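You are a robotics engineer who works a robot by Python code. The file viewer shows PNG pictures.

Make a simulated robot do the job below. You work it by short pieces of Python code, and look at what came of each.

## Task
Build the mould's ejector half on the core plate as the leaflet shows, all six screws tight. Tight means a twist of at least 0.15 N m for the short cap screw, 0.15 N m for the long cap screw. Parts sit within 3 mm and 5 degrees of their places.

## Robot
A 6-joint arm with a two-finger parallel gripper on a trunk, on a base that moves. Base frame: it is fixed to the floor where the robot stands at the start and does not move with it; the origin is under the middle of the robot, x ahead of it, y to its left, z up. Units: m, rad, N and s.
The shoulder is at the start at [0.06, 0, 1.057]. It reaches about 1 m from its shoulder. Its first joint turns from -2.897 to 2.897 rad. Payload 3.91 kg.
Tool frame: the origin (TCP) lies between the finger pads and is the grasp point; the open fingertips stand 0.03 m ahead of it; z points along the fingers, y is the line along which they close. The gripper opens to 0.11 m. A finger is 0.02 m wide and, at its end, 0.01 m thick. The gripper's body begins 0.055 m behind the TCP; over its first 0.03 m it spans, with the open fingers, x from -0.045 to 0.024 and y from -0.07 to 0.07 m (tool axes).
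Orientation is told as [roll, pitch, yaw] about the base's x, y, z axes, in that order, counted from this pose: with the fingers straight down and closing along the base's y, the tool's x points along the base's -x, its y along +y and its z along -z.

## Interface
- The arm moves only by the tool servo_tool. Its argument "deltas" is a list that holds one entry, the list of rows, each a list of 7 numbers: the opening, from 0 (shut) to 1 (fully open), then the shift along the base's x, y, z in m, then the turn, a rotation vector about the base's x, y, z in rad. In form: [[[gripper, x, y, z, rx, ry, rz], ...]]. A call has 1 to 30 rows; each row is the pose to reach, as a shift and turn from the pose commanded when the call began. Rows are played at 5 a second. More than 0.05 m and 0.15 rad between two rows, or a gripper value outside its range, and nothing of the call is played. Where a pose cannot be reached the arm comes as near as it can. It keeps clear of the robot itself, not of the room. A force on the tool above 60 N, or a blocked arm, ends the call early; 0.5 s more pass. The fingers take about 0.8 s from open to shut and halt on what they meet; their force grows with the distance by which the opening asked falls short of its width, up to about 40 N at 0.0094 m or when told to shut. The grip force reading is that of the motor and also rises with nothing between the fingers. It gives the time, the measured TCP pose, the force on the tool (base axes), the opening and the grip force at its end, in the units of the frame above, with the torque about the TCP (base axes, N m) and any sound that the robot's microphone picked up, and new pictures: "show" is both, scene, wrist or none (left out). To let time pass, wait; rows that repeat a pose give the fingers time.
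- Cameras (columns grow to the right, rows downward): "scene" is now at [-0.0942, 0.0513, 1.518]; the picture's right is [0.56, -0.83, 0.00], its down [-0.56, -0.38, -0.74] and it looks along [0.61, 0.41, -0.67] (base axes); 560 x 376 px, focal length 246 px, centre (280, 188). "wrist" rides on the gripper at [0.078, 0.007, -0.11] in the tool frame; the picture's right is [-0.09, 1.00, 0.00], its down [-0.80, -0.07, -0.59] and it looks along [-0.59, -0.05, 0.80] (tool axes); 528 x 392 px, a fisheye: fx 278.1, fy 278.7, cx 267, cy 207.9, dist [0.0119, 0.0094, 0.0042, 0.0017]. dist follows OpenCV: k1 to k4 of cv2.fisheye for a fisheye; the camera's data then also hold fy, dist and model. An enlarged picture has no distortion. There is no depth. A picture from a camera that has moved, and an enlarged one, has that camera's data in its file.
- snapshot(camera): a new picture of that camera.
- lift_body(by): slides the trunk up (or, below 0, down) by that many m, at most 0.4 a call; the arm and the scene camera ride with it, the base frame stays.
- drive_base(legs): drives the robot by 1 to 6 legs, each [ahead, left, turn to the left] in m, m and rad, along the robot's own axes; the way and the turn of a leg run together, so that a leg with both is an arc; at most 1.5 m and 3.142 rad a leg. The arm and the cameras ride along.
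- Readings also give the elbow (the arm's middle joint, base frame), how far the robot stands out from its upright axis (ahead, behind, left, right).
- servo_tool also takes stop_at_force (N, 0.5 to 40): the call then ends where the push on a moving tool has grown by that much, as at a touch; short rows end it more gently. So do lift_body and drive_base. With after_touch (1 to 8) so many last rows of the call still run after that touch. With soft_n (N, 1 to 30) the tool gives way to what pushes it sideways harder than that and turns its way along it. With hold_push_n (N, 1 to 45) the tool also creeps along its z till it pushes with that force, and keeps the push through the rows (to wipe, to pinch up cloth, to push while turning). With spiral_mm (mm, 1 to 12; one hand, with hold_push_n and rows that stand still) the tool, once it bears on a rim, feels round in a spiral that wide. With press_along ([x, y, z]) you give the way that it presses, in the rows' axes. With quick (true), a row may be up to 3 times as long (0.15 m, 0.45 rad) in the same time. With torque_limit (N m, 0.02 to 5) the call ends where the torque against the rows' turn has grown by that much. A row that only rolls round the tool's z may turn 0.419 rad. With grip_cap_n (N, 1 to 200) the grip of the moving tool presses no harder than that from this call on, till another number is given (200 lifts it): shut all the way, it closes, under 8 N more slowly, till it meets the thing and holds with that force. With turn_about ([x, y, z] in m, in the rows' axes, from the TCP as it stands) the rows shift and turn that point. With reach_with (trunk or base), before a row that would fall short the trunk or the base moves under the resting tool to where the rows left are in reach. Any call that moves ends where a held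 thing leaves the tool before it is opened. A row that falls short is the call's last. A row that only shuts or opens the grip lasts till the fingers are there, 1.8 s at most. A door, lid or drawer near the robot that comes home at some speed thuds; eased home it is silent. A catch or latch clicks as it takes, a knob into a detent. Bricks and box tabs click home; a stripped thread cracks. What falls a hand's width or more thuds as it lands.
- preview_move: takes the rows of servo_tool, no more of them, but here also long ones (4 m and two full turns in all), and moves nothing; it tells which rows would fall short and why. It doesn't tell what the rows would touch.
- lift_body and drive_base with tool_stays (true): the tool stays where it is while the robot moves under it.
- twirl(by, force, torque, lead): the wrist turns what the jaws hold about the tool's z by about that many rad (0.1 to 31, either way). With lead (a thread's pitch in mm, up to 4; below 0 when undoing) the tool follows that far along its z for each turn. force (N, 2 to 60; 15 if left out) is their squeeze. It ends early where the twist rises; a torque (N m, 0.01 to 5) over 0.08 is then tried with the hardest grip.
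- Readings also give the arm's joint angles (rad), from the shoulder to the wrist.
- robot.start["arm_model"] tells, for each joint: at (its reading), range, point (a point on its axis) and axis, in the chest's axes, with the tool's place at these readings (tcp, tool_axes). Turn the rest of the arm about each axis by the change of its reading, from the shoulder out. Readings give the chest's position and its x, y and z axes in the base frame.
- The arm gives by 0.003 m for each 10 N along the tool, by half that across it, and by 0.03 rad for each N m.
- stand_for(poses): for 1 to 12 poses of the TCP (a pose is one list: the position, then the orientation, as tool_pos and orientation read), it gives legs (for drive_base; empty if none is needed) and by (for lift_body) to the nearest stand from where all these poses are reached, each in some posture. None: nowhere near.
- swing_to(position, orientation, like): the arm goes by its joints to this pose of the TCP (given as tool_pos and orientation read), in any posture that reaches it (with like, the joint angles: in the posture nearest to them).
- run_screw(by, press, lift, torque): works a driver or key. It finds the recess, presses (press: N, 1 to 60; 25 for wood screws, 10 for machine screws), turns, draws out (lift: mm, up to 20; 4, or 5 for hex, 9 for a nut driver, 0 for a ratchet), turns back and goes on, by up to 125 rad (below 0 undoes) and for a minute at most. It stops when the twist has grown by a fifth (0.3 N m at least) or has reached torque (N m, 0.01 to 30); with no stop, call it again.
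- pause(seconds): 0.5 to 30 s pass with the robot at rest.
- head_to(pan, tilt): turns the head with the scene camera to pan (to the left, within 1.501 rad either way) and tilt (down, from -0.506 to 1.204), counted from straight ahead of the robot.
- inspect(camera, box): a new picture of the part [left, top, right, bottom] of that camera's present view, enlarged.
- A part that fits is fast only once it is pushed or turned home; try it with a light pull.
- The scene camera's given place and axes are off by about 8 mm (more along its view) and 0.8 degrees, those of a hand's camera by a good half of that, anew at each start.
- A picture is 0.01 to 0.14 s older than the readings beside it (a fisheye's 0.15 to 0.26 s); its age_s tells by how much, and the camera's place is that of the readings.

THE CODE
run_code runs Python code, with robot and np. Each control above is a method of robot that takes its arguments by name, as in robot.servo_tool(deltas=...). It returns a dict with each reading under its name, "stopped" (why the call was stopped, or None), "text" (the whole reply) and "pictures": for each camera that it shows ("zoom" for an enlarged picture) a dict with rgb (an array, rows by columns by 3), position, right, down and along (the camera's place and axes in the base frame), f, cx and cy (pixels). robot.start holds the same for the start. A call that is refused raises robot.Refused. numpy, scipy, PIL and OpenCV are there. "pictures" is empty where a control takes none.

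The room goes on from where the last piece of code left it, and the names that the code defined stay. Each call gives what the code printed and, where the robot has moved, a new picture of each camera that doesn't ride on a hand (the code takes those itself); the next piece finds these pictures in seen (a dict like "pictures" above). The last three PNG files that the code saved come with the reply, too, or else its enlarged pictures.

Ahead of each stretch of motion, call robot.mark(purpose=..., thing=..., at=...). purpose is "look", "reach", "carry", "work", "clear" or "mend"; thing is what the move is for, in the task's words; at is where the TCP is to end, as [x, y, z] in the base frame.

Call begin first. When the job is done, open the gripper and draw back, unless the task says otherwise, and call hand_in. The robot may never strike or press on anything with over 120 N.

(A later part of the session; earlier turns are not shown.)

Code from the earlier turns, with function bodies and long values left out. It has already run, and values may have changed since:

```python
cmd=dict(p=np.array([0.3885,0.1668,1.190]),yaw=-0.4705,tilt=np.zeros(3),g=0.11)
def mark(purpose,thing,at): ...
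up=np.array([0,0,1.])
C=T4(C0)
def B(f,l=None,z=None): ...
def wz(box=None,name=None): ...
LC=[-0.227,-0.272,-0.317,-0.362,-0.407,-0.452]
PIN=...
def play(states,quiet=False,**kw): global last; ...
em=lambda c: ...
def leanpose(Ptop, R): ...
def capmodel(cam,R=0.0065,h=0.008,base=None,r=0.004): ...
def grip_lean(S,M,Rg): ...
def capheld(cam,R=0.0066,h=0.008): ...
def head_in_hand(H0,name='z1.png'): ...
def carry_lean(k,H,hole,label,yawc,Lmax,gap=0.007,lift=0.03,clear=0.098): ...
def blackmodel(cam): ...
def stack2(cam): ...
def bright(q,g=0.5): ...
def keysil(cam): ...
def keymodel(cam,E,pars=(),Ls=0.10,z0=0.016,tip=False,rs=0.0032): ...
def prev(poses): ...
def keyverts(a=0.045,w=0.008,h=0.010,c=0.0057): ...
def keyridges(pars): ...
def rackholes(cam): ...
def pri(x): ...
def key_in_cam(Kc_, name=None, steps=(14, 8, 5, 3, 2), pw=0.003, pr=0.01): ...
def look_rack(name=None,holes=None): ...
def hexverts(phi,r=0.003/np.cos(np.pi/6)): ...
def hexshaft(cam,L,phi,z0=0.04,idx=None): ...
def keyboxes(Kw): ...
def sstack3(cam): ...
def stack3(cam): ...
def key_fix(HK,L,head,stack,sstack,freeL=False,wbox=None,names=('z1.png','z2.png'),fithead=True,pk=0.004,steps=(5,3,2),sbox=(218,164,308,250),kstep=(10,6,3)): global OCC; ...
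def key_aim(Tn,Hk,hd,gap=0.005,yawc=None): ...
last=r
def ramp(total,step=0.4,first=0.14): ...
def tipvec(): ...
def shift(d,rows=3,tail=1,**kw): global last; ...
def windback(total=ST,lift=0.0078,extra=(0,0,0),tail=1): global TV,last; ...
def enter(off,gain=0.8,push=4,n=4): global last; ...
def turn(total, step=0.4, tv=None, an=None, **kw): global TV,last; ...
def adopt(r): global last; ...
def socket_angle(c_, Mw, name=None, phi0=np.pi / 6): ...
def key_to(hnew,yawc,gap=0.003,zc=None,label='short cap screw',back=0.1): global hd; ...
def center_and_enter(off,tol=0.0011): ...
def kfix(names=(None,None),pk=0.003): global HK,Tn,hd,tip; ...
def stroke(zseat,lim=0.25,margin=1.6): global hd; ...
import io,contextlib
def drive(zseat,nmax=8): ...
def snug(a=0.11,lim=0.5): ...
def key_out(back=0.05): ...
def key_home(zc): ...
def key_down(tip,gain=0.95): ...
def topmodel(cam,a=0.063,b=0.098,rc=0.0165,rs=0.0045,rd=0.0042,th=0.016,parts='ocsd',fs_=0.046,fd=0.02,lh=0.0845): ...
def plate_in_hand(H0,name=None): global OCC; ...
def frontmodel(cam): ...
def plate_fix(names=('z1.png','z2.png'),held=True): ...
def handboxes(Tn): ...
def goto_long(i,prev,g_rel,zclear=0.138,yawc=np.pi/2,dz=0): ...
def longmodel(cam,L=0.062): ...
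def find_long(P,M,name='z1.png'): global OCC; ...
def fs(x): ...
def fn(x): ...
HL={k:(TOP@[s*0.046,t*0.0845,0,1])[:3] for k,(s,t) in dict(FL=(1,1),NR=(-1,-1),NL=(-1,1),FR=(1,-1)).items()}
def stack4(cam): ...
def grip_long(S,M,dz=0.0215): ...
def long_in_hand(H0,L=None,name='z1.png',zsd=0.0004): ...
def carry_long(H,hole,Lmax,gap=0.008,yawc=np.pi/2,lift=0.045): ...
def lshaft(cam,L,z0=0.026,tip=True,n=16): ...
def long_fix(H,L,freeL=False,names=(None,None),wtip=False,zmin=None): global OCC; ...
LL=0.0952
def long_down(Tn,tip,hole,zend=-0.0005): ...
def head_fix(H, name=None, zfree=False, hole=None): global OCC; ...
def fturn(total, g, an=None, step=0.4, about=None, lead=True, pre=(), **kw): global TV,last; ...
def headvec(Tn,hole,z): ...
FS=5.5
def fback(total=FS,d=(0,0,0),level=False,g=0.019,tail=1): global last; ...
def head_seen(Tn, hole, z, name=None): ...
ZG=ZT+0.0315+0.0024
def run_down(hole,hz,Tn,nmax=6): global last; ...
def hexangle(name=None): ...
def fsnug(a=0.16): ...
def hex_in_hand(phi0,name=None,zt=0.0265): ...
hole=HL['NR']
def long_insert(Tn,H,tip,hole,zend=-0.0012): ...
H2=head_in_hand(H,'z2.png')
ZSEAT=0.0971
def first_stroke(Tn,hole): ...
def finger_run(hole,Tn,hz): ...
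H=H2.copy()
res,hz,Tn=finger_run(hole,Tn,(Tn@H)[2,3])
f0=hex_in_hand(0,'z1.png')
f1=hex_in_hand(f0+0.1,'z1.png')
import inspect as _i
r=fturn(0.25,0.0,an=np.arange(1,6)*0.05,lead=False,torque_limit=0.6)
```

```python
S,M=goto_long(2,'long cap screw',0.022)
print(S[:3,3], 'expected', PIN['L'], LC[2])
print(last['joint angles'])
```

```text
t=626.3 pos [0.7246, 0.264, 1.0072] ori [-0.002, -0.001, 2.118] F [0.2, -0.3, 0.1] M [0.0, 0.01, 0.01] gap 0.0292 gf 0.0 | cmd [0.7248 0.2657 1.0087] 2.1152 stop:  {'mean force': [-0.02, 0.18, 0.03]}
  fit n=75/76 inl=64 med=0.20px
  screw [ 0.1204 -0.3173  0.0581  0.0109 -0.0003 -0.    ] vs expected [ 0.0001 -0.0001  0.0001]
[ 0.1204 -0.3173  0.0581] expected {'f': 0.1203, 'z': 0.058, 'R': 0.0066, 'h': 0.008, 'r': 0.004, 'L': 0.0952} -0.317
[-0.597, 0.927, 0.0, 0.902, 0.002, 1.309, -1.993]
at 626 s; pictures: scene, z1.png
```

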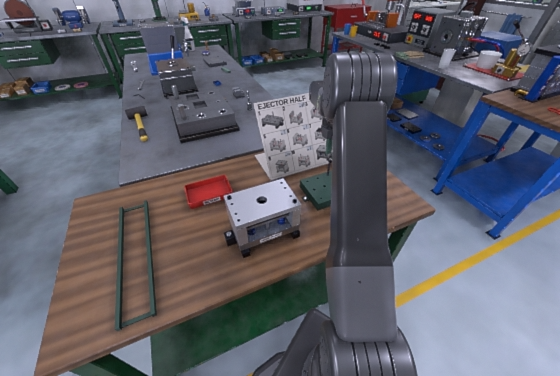

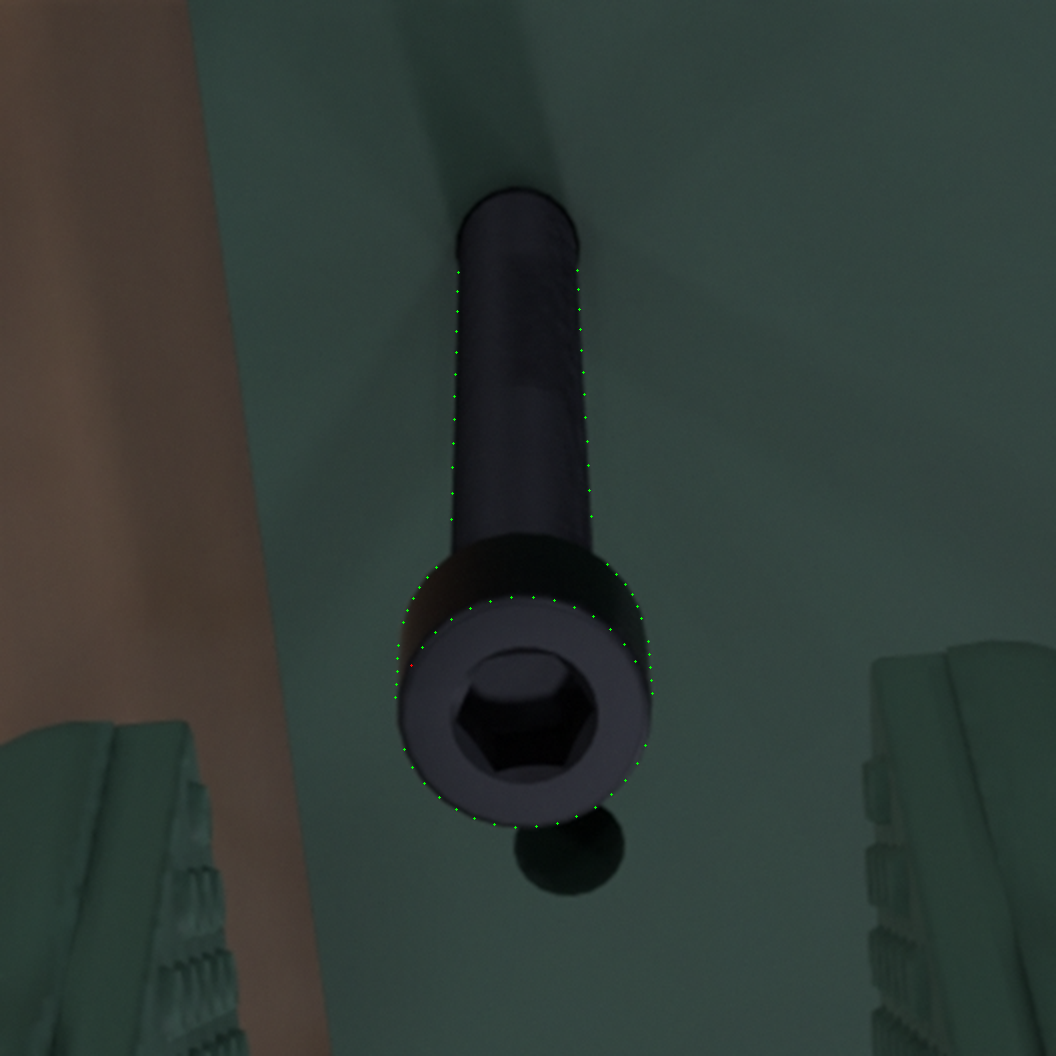

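```python
H0=grip_long(S,M); H=long_in_hand(H0,name=None)
hole=HL['NL']; carry_long(H,hole,LL,gap=0.008)
Tn,Hn,tip=long_fix(H,LL,names=('z1.png','z2.png')); H=Hn.copy()
print('tip-hole',(tip-hole).round(4), last['joint angles'])
```

```text
t=627.9 pos [0.7246, 0.2665, 0.9811] ori [0.004, -0.002, 2.111] F [0.7, -0.9, 0.3] M [-0.03, 0.01, 0.01] gap 0.0122 gf 32.8 | cmd [0.7253 0.267  0.9806] 2.1114 stop:  {'mean force': [0.07, -0.03, 0.12]}
  fit n=61/62 inl=60 med=0.20px
  head in tool [ 0.0001 -0.      0.0218] lean [0.0025 0.0066] from [ 0.0012 -0.0005  0.0219]
t=632.8 pos [0.3743, 0.5236, 1.1218] ori [0.004, 0.003, 2.119] F [0.6, 0.0, 0.4] M [0.02, 0.02, 0.0] gap 0.0122 gf 31.7 | cmd [0.376  0.524  1.1223] 2.1113 stop:  {'mean force': [-0.05, 0.02, -0.38]}
  fit n=363/554 inl=338 med=0.15px
  tool [-0.0468  0.0846  0.2214  0.0013 -0.0003  1.5748] head in tool [ 0.0002 -0.      0.0216] L 0.0952 tip [-0.0463  0.0836  0.0966] lean [-0.0051  0.0086]
tip-hole [-0.0006 -0.0009  0.0079] [-1.365, 0.298, 0.0, 1.578, -0.002, 1.269, -1.223]
at 633 s; pictures: scene, t.png, z1.png, z2.png
```

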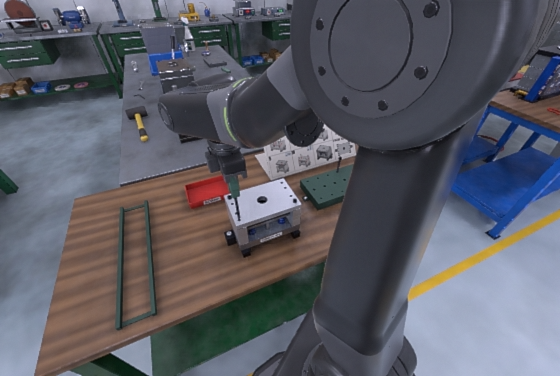

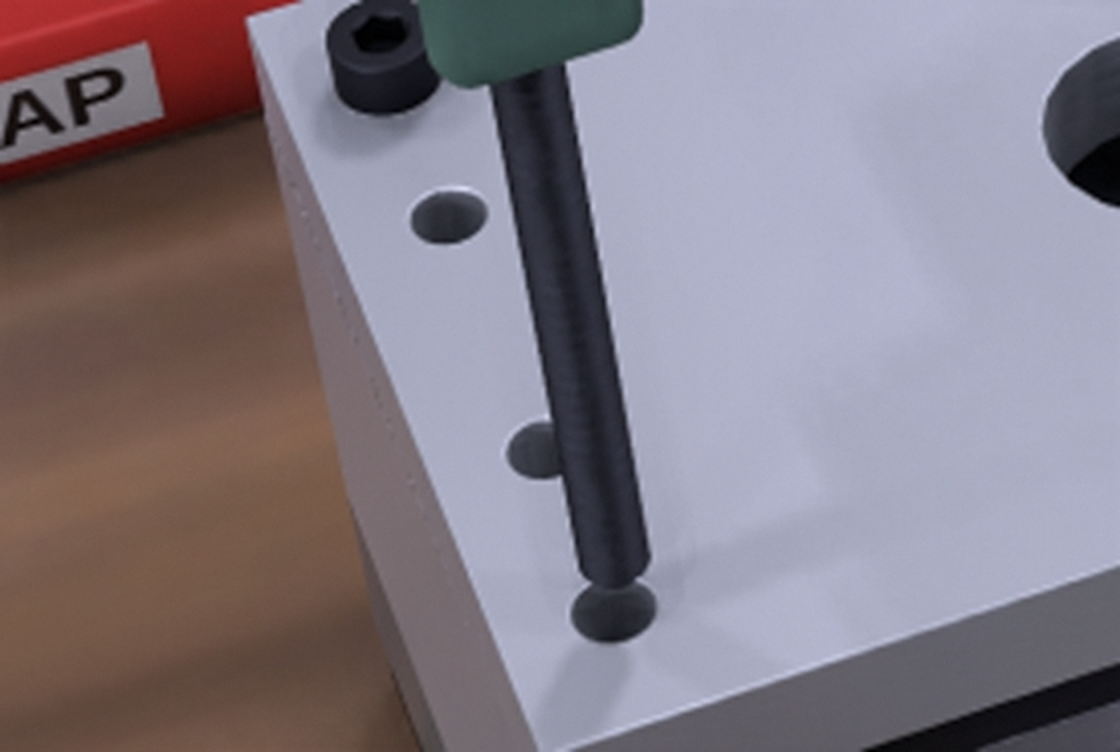

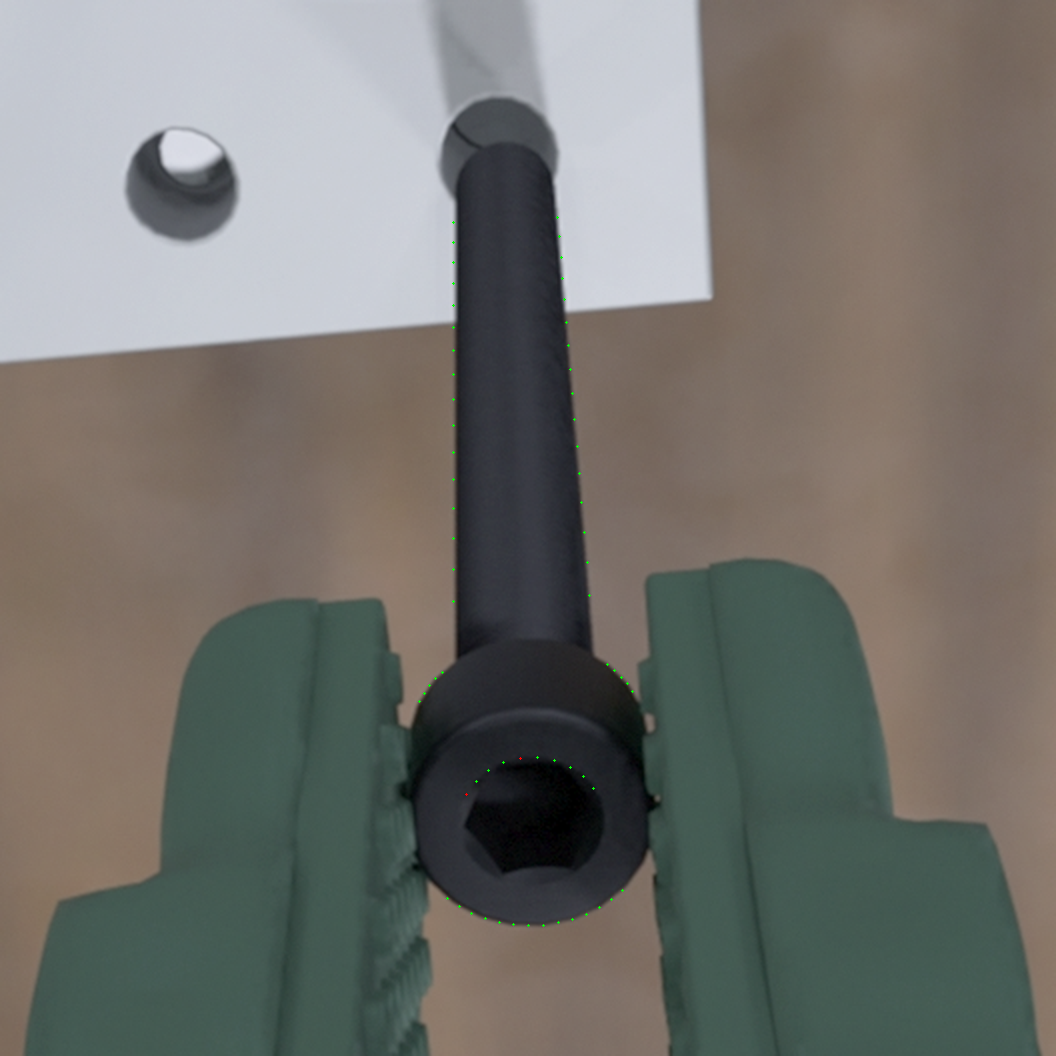

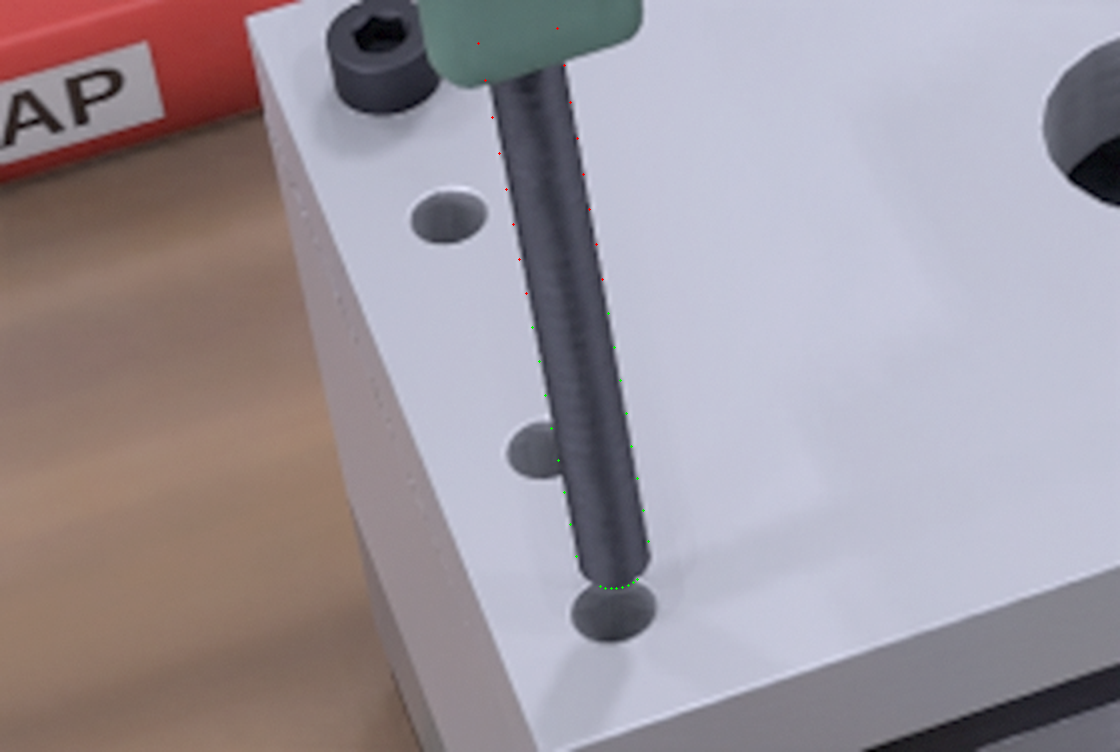

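```python
r=long_insert(Tn,H,tip,hole)
Tn=head_fix(H,'z1.png'); H=head_in_hand(H,'z2.png')
print('head',(Tn@H)[:3,3].round(4),'hole',hole, r['contact_force'], r['joint angles'])
```

```text
STOPPED stopped in row 25: the force on the tool changed by as much as was asked; the commanded pose now lies on the row's line, as far along as the tool got
t=638.4 pos [0.3763, 0.5234, 1.0253] ori [0.009, 0.004, 2.119] F [-1.4, -0.7, 1.0] M [-0.04, 0.03, -0.07] gap 0.0121 gf 24.1 | cmd [0.377  0.5243 1.0253] 2.1113 stop: stopped in row 25: the force on the tool changed by as much as was ask {}
  tool [-0.0462  0.0839  0.1234  0.007   0.0065  1.5725] sd 0.0002 vs readings [-0.0016 -0.0002 -0.001 ]
  fit n=32/34 inl=30 med=0.34px
  head in tool [-0.0008 -0.      0.0216] from [ 0.0002 -0.      0.0216]
head [-0.0464  0.0846  0.1018] hole [-0.0457  0.0844  0.0887] [-1.4, -0.7, 1.0] [-1.363, 0.431, 0.0, 1.719, -0.002, 1.0, -1.223]
at 638 s; pictures: scene, z1.png, z2.png
```

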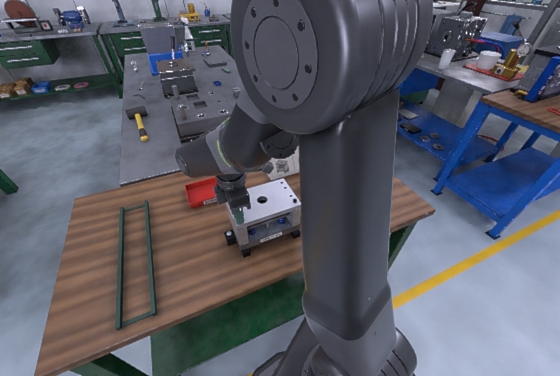

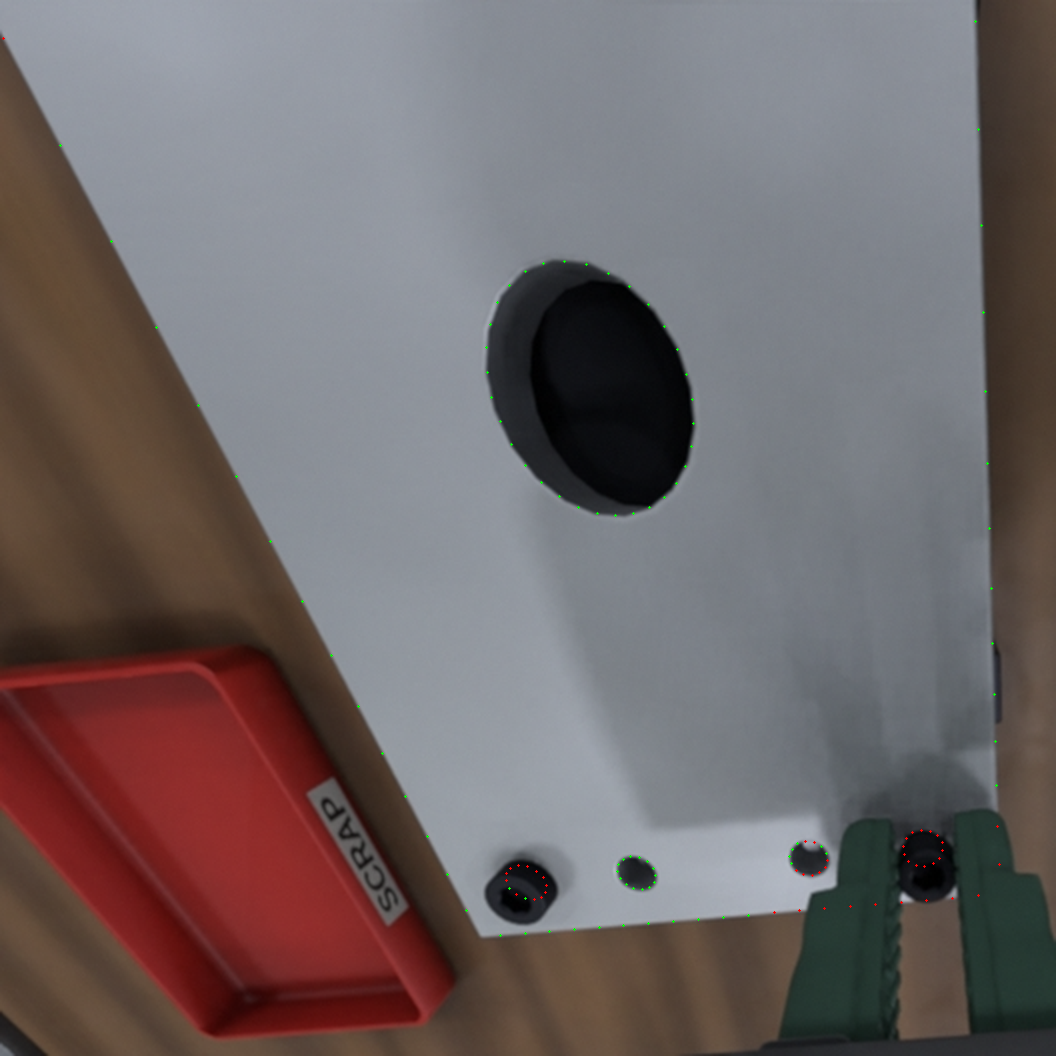

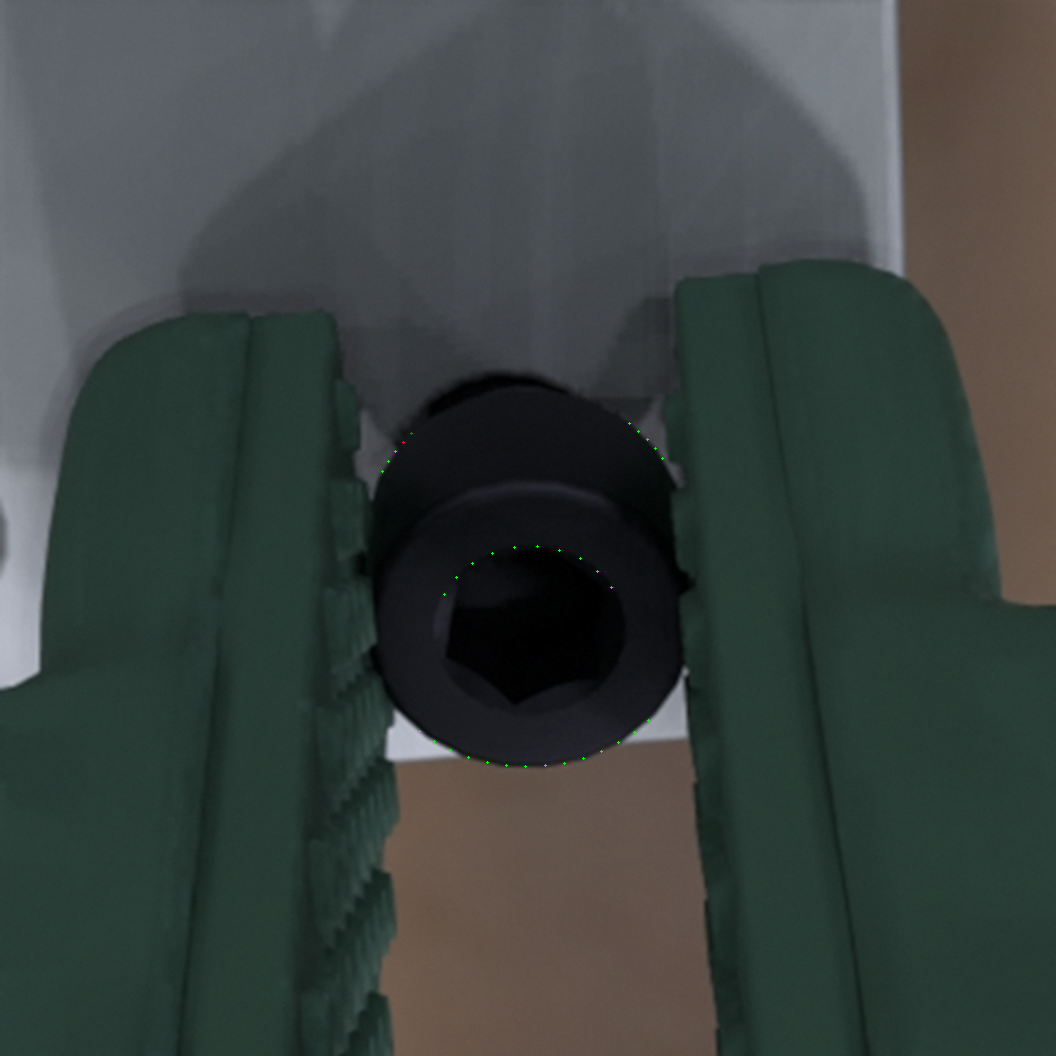

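```python
src=_i.getsource(finger_run).replace('rem+0.9<=room','rem+1.4<=room').replace('max(rem,0)+0.9','max(rem,0)+1.4').replace('rem+2.2','rem+2.6').replace('def finger_run','def finger_run2')
exec(src,globals())
mark('work','long cap screw',B(hole[0],hole[1],0.1235))
res,hz,Tn=finger_run2(hole,Tn,(Tn@H)[2,3])
print(res,hz)
```

```text
first t 641.9 F [-3.1, -1.4, 3.2] M [-0.05, 0.13, 0.03] j6 2.763 
   head 0.1018 expected 0.101
stroke 5.51 t 651.2 e [-0.5  0.2 -0.1] F [-0.9, -1.1, 1.5] M [0.02, 0.03, 0.0] gap 0.0121 j6 2.761 
   head 0.1007 expected 0.1007
stroke 5.51 t 660.4 e [-1.1 -0.7  0.7] F [1.1, 3.6, 0.0] M [0.1, -0.03, 0.03] gap 0.0121 j6 2.766 
   head 0.0995 expected 0.0996
stroke 5.49 t 669.4 e [ 1.1  0.4 -0.3] F [0.1, -1.1, 0.7] M [-0.01, 0.03, 0.0] gap 0.0117 j6 2.752 
   head 0.0984 expected 0.0985
stroke 5.51 t 678.1 e [-0.2  0.2 -0.3] F [-1.2, 0.2, 5.1] M [-0.01, 0.0, 0.12] gap 0.0108 j6 2.756 
stop 0.09732939716768278
at 678 s; pictures: scene, z2.png
```

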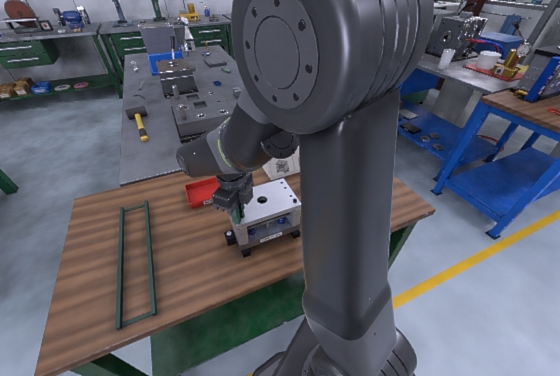

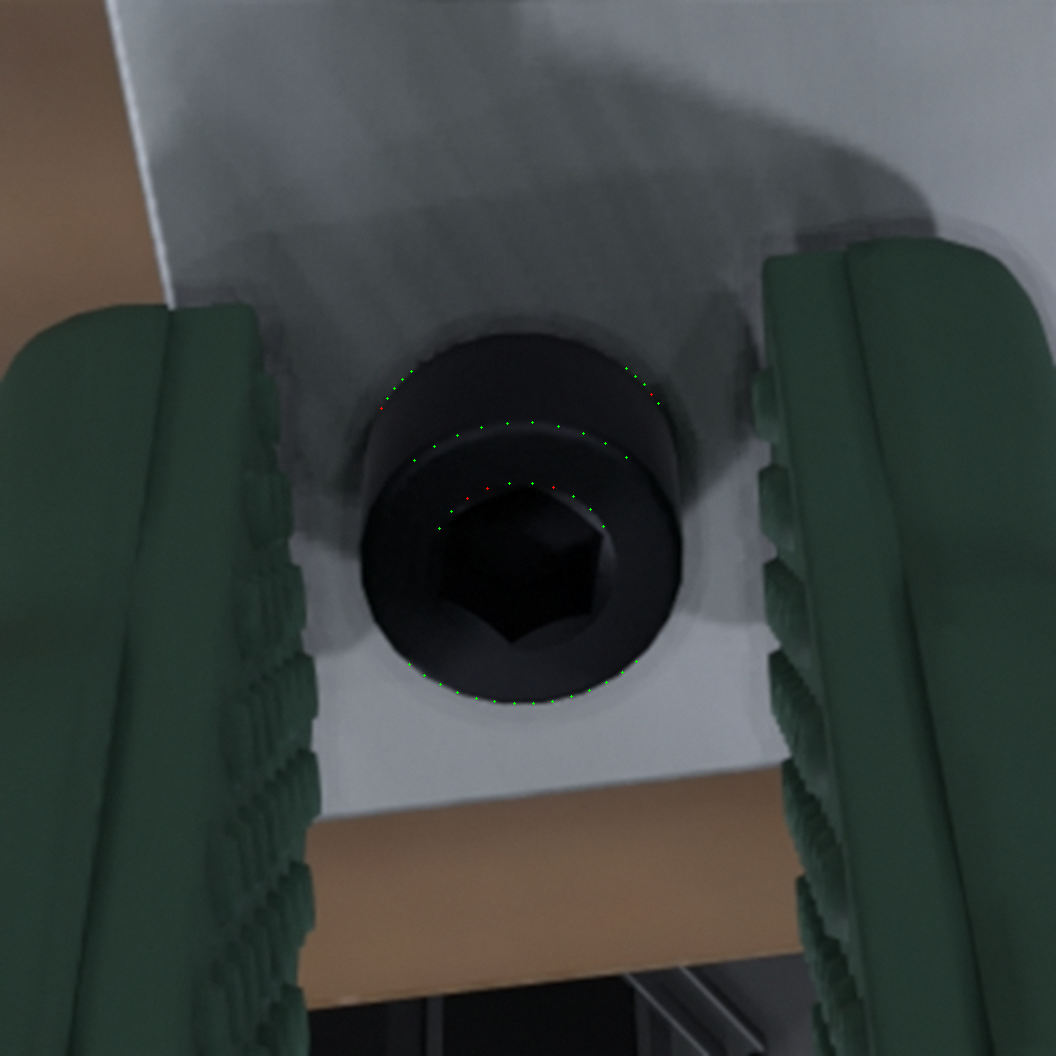

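```python
F=np.array(last['contact_force'])
r=fback(1.7,d=np.r_[F[:2]*0.00005,0.0009],tail=2)
Tn=head_fix(H,'z1.png');hs=head_seen(Tn,hole,0.0971,'z2.png');print(hs)
ax=(Tn@[0,0,0.027,1])[:3];print('axis off',(hole-ax)[:2],'tcp z',Tn[2,3],'ZG',ZG)
```

```text
t=681.4 pos [0.3745, 0.5231, 1.0241] ori [-0.006, 0.002, -0.166] F [0.2, 0.4, 0.5] M [0.0, 0.03, 0.01] gap 0.0191 gf 0.0 | cmd [0.3768 0.5247 1.0239] -0.1767 stop:  {'mean force': [-0.14, 0.14, -0.11]}
   j6 1.063
  tool [-0.0459  0.0848  0.1228 -0.0056  0.0025 -0.7132] sd 0.0012 vs readings [ 0.0001 -0.0003  0.0001]
[-0.0464  0.0843  0.0958]
axis off [ 0.0003 -0.0003] tcp z 0.1227518380417785 ZG 0.1226
at 681 s; pictures: scene, z1.png, z2.png
```

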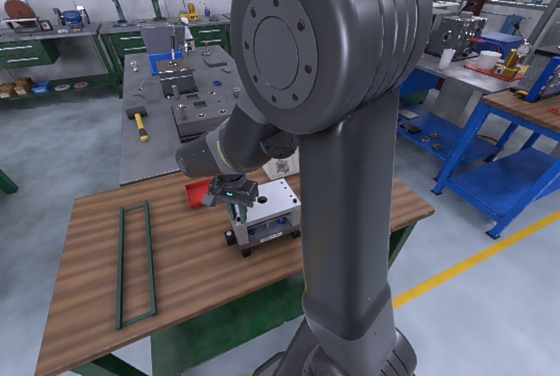

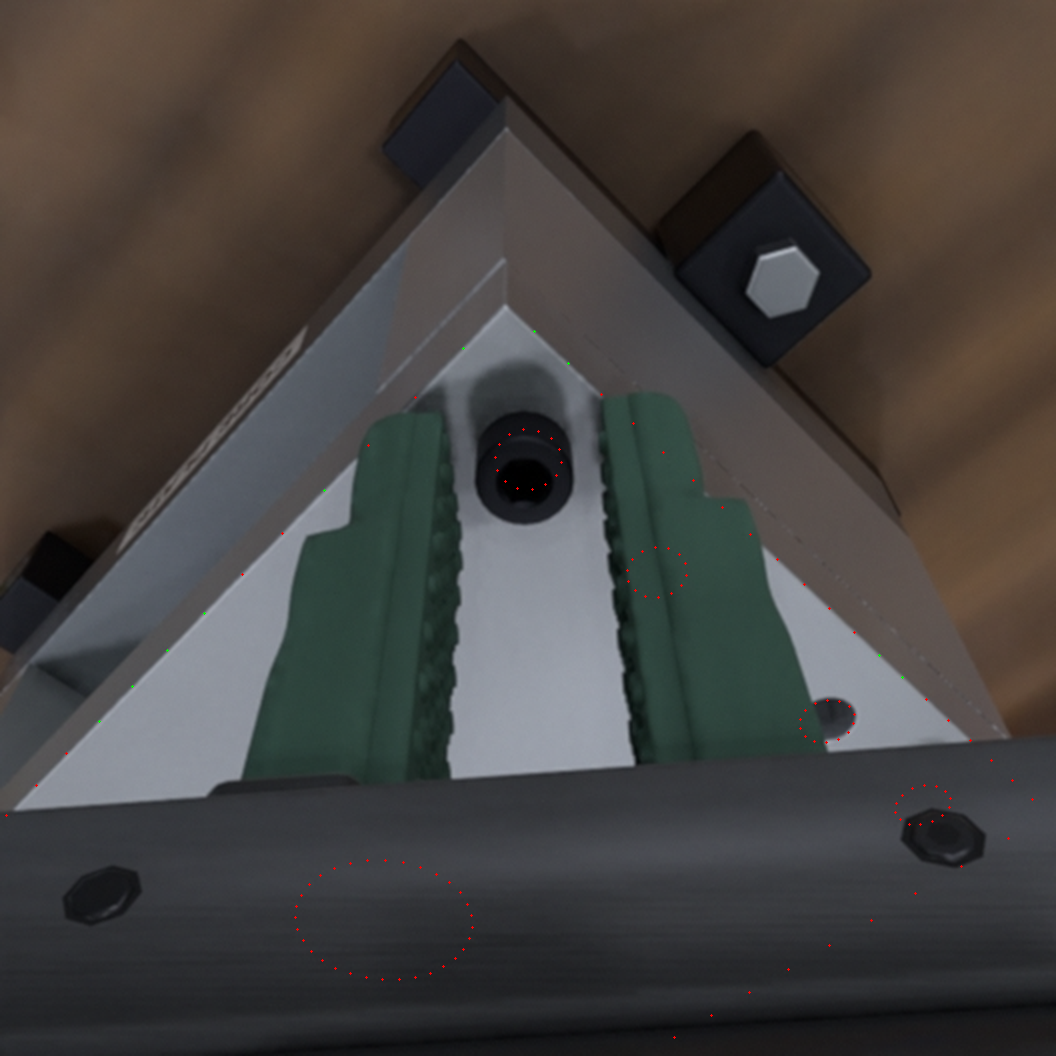

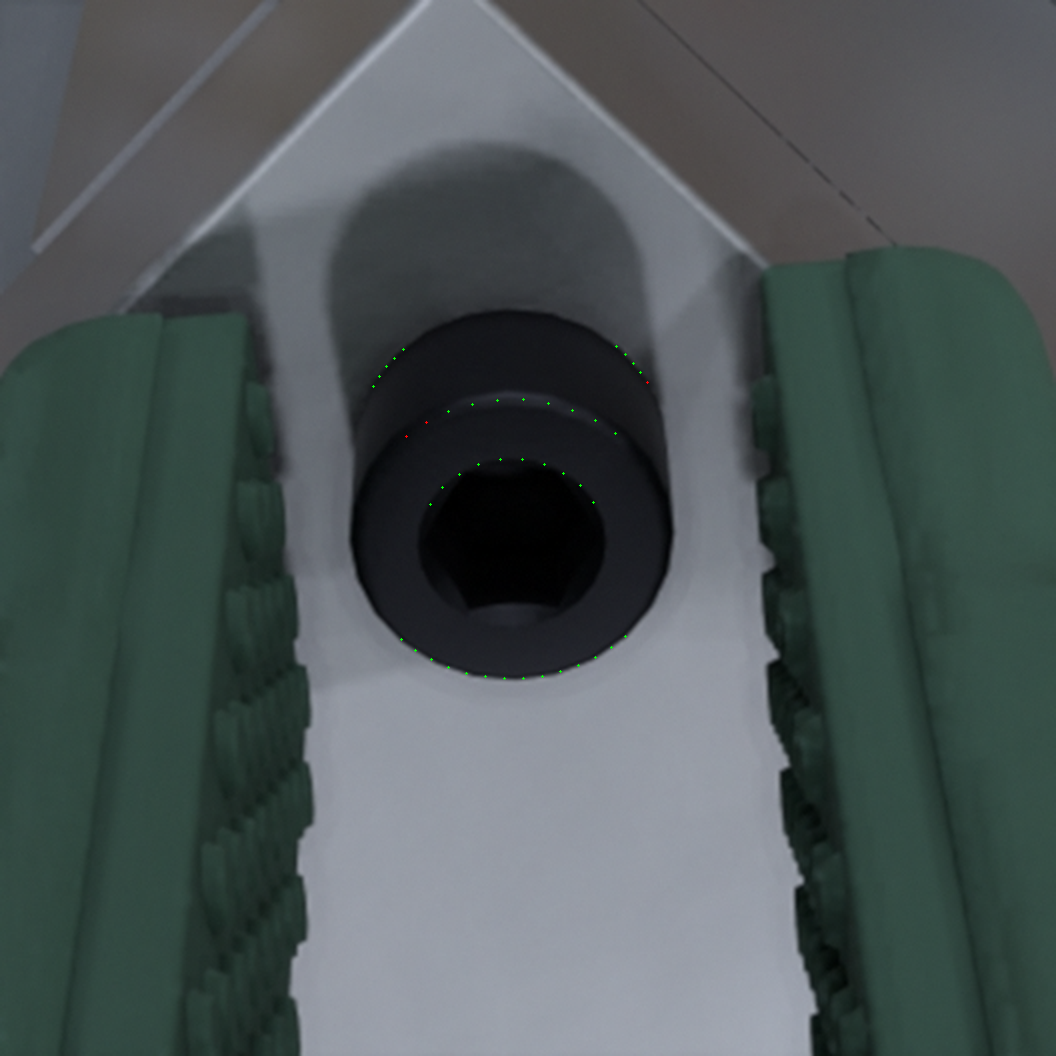

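```python
play([np.r_[cmd['p']-0.0008*up,cmd['yaw'],cmd['tilt'],cmd['g']]],quiet=True)
r=fturn(1.0,0.0,an=np.arange(1,11)*0.1,pre=(0.0,),lead=False,torque_limit=0.6)
print(r['moment'],r['contact_force'],r['finger_force'])
```

```text
t=684.8 pos [0.3744, 0.523, 1.0233] ori [-0.004, 0.003, -1.165] F [-0.4, -1.2, -0.3] M [0.02, 0.14, 0.11] gap 0.0117 gf 39.5 | cmd [0.3768 0.5247 1.0231] -1.1767 stop:  {}
   j6 2.056 turned 1.0
[0.02, 0.14, 0.11] [-0.4, -1.2, -0.3] 39.5
at 685 s; pictures: scene
```

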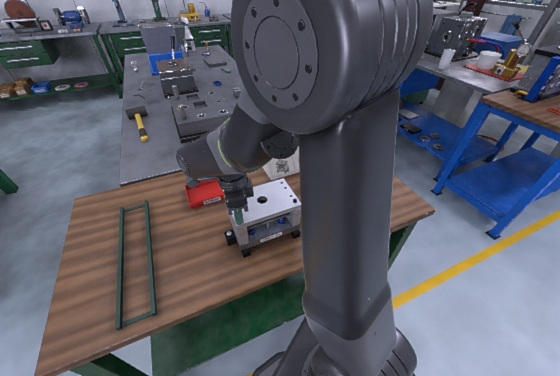

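```python
phi=hex_in_hand(0.0,'z1.png');print(phi)
w=wz([235,130,305,200]);from PIL import Image
Image.fromarray(bright(w,0.5)['rgb']).save('z2.png')
print(last['text'])
```

```text
0.2873608636353191
Traceback (most recent call last):
  File "code180", line 3, in <module>
    Image.fromarray(bright(w,0.5)['rgb']).save('z2.png')
    ~~~~~~~~~~~~~~~^^^^^^^^^^^^^^^^^^^^^^
TypeError: Cannot handle this data type: (1, 1, 3), <f8
at 685 s; pictures: z1.png
```

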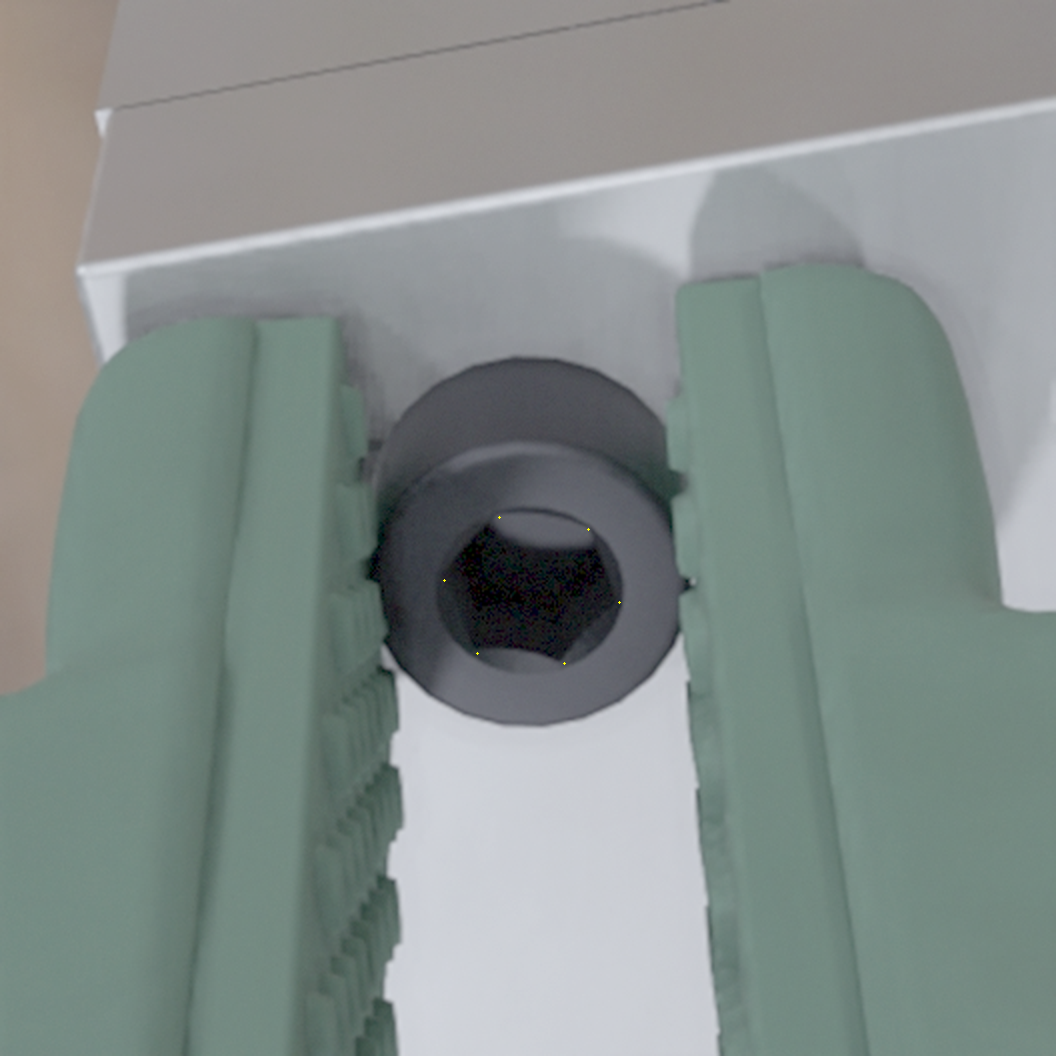

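```python
r=fturn(0.35,0.0,an=np.arange(1,7)*0.35/6,lead=False,torque_limit=0.6)
phi2=hex_in_hand(phi,'z1.png');print(phi,phi2)
```

```text
t=686.2 pos [0.3745, 0.5228, 1.0234] ori [-0.007, 0.002, -1.512] F [-2.4, 0.3, 0.7] M [-0.05, 0.03, 0.08] gap 0.012 gf 39.7 | cmd [0.3768 0.5247 1.0231] -1.5267 stop:  {}
   j6 2.4 turned 0.35
0.2873608636353191 0.5938923959514971
at 686 s; pictures: scene, z1.png
```

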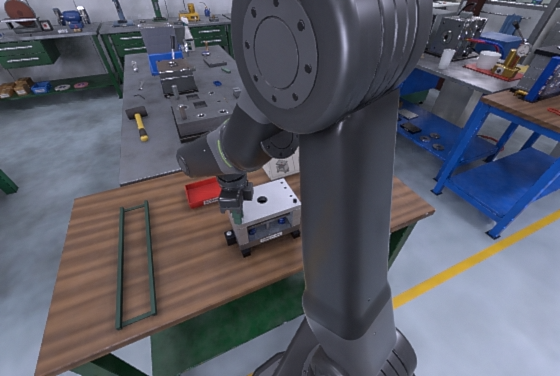

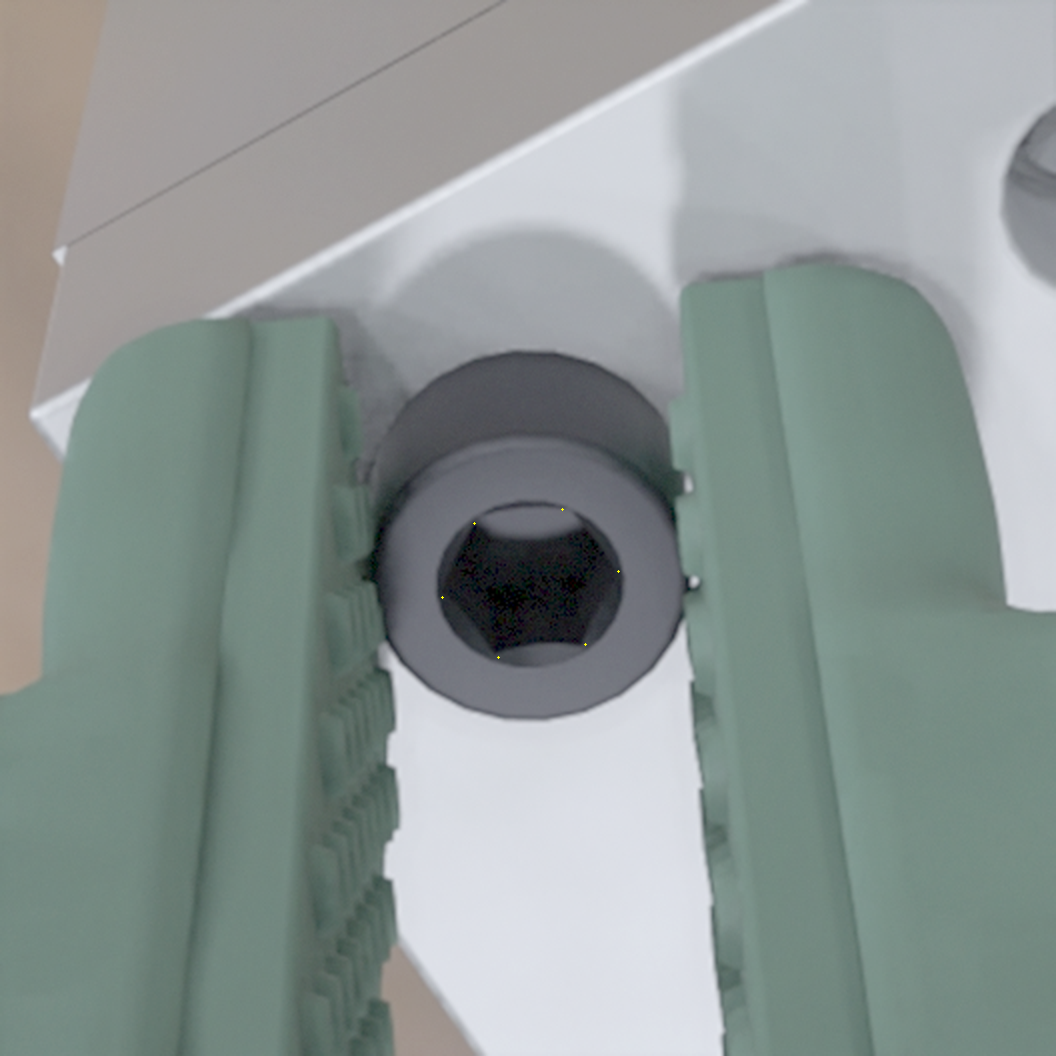

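```python
F=np.array(last['contact_force'])
r=fback(0.6,d=np.r_[F[:2]*0.00005,0.0],tail=0)
r=fturn(0.15,0.0,an=np.arange(1,5)*0.15/4,pre=(0.0,),lead=False,torque_limit=0.6)
phi3=hex_in_hand(0.0,'z1.png');print(phi3)
```

```text
t=688.1 pos [0.3748, 0.5228, 1.0217] ori [-0.002, 0.004, -0.92] F [0.9, -0.1, 1.0] M [0.0, 0.0, 0.0] gap 0.0189 gf 0.1 | cmd [0.3767 0.5247 1.0231] -0.9267 stop:  {}
   j6 1.806
t=689.6 pos [0.3753, 0.5214, 1.0228] ori [-0.006, 0.003, -1.063] F [-0.4, -2.0, 0.3] M [-0.11, 0.04, 0.1] gap 0.0115 gf 39.7 | cmd [0.3767 0.5247 1.0231] -1.0767 stop:  {}
   j6 1.953 turned 0.15
0.10889608065178014
at 690 s; pictures: scene, z1.png
```

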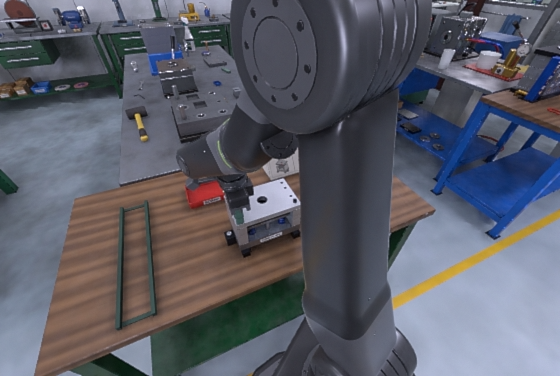

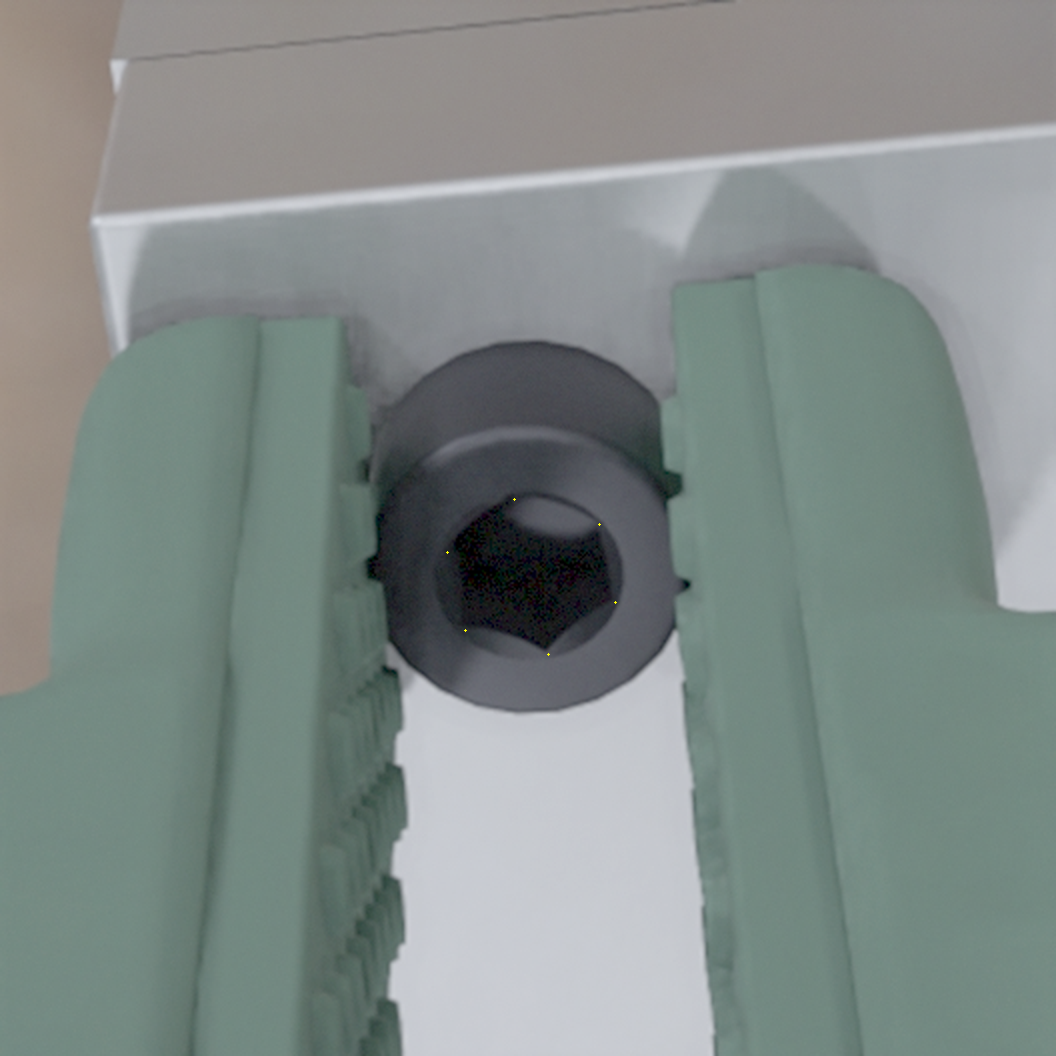

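```python
HEXNL=(cmd['yaw'],phi3)
S,M=goto_long(3,'long cap screw',0.022)
print(S[:3,3], last['joint angles'])
```

```text
t=697.1 pos [0.7457, 0.2255, 1.0092] ori [-0.003, -0.002, 2.123] F [-0.3, -0.4, 0.1] M [-0.02, 0.03, 0.0] gap 0.0294 gf 0.0 | cmd [0.7481 0.2272 1.0087] 2.1152 stop:  {'mean force': [-0.13, 0.1, -0.31]}
  fit n=75/76 inl=66 med=0.25px
  screw [ 0.1199 -0.3607  0.0577  0.0114  0.0016  0.    ] vs expected [-0.0004  0.0015 -0.0003]
[ 0.1199 -0.3607  0.0577] [-0.536, 0.979, 0.0, 0.801, 0.002, 1.358, -2.056]
at 697 s; pictures: scene, z1.png
```

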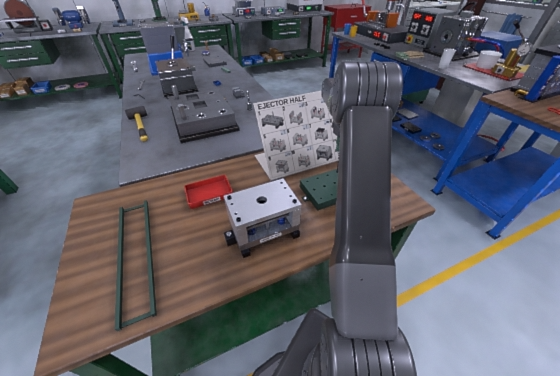

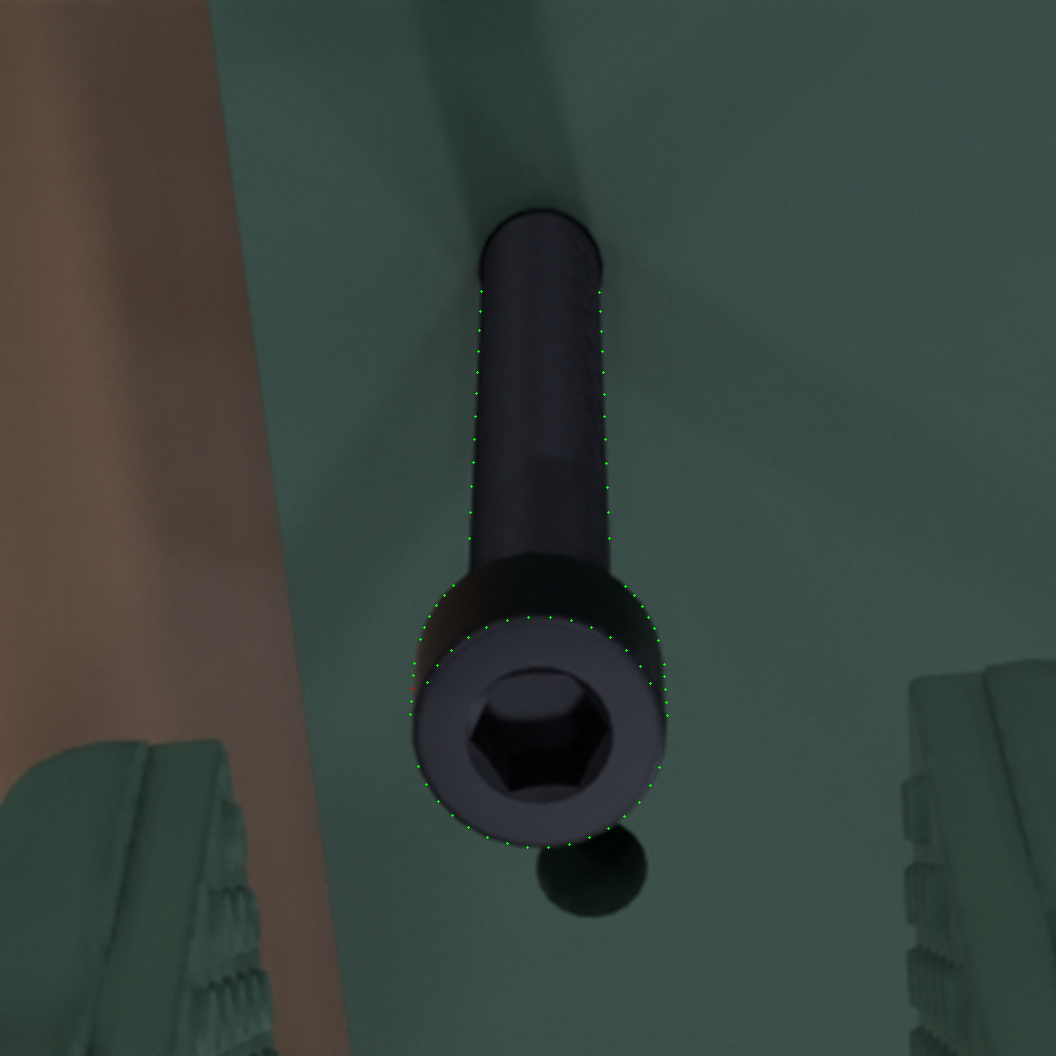

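```python
H0=grip_long(S,M); H=long_in_hand(H0,name=None)
hole=HL['FR']; carry_long(H,hole,LL,gap=0.008)
Tn,Hn,tip=long_fix(H,LL,names=('z1.png','z2.png')); H=Hn.copy()
print('tip-hole',(tip-hole).round(4), last['joint angles'])
```

```text
t=698.7 pos [0.7474, 0.2274, 0.9807] ori [0.001, 0.0, 2.115] F [0.1, 0.4, -0.3] M [-0.04, -0.02, 0.0] gap 0.0123 gf 31.1 | cmd [0.7496 0.2291 0.9803] 2.108 stop:  {'mean force': [0.09, -0.39, 0.63]}
  fit n=60/62 inl=58 med=0.25px
  head in tool [ 0.0011 -0.0001  0.0223] lean [ 0.0044 -0.0049] from [-0.0007 -0.0002  0.0225]
t=702.3 pos [0.5396, 0.4278, 1.1224] ori [-0.001, 0.007, 2.113] F [0.5, -0.2, -0.9] M [-0.03, 0.01, 0.01] gap 0.0123 gf 31.0 | cmd [0.5424 0.4287 1.1223] 2.108 stop:  {'mean force': [0.25, -0.11, -0.29]}
  fit n=355/554 inl=329 med=0.15px
  tool [ 0.0458 -0.0834  0.222  -0.001   0.0137  1.5703] head in tool [ 0.0011 -0.0001  0.0225] L 0.0951 tip [ 0.0456 -0.0852  0.0964] lean [0.0034 0.0038]
tip-hole [-0.0005 -0.0005  0.0077] [-0.969, 0.494, 0.0, 1.311, -0.007, 1.335, -1.613]
at 702 s; pictures: scene, t.png, z1.png, z2.png
```

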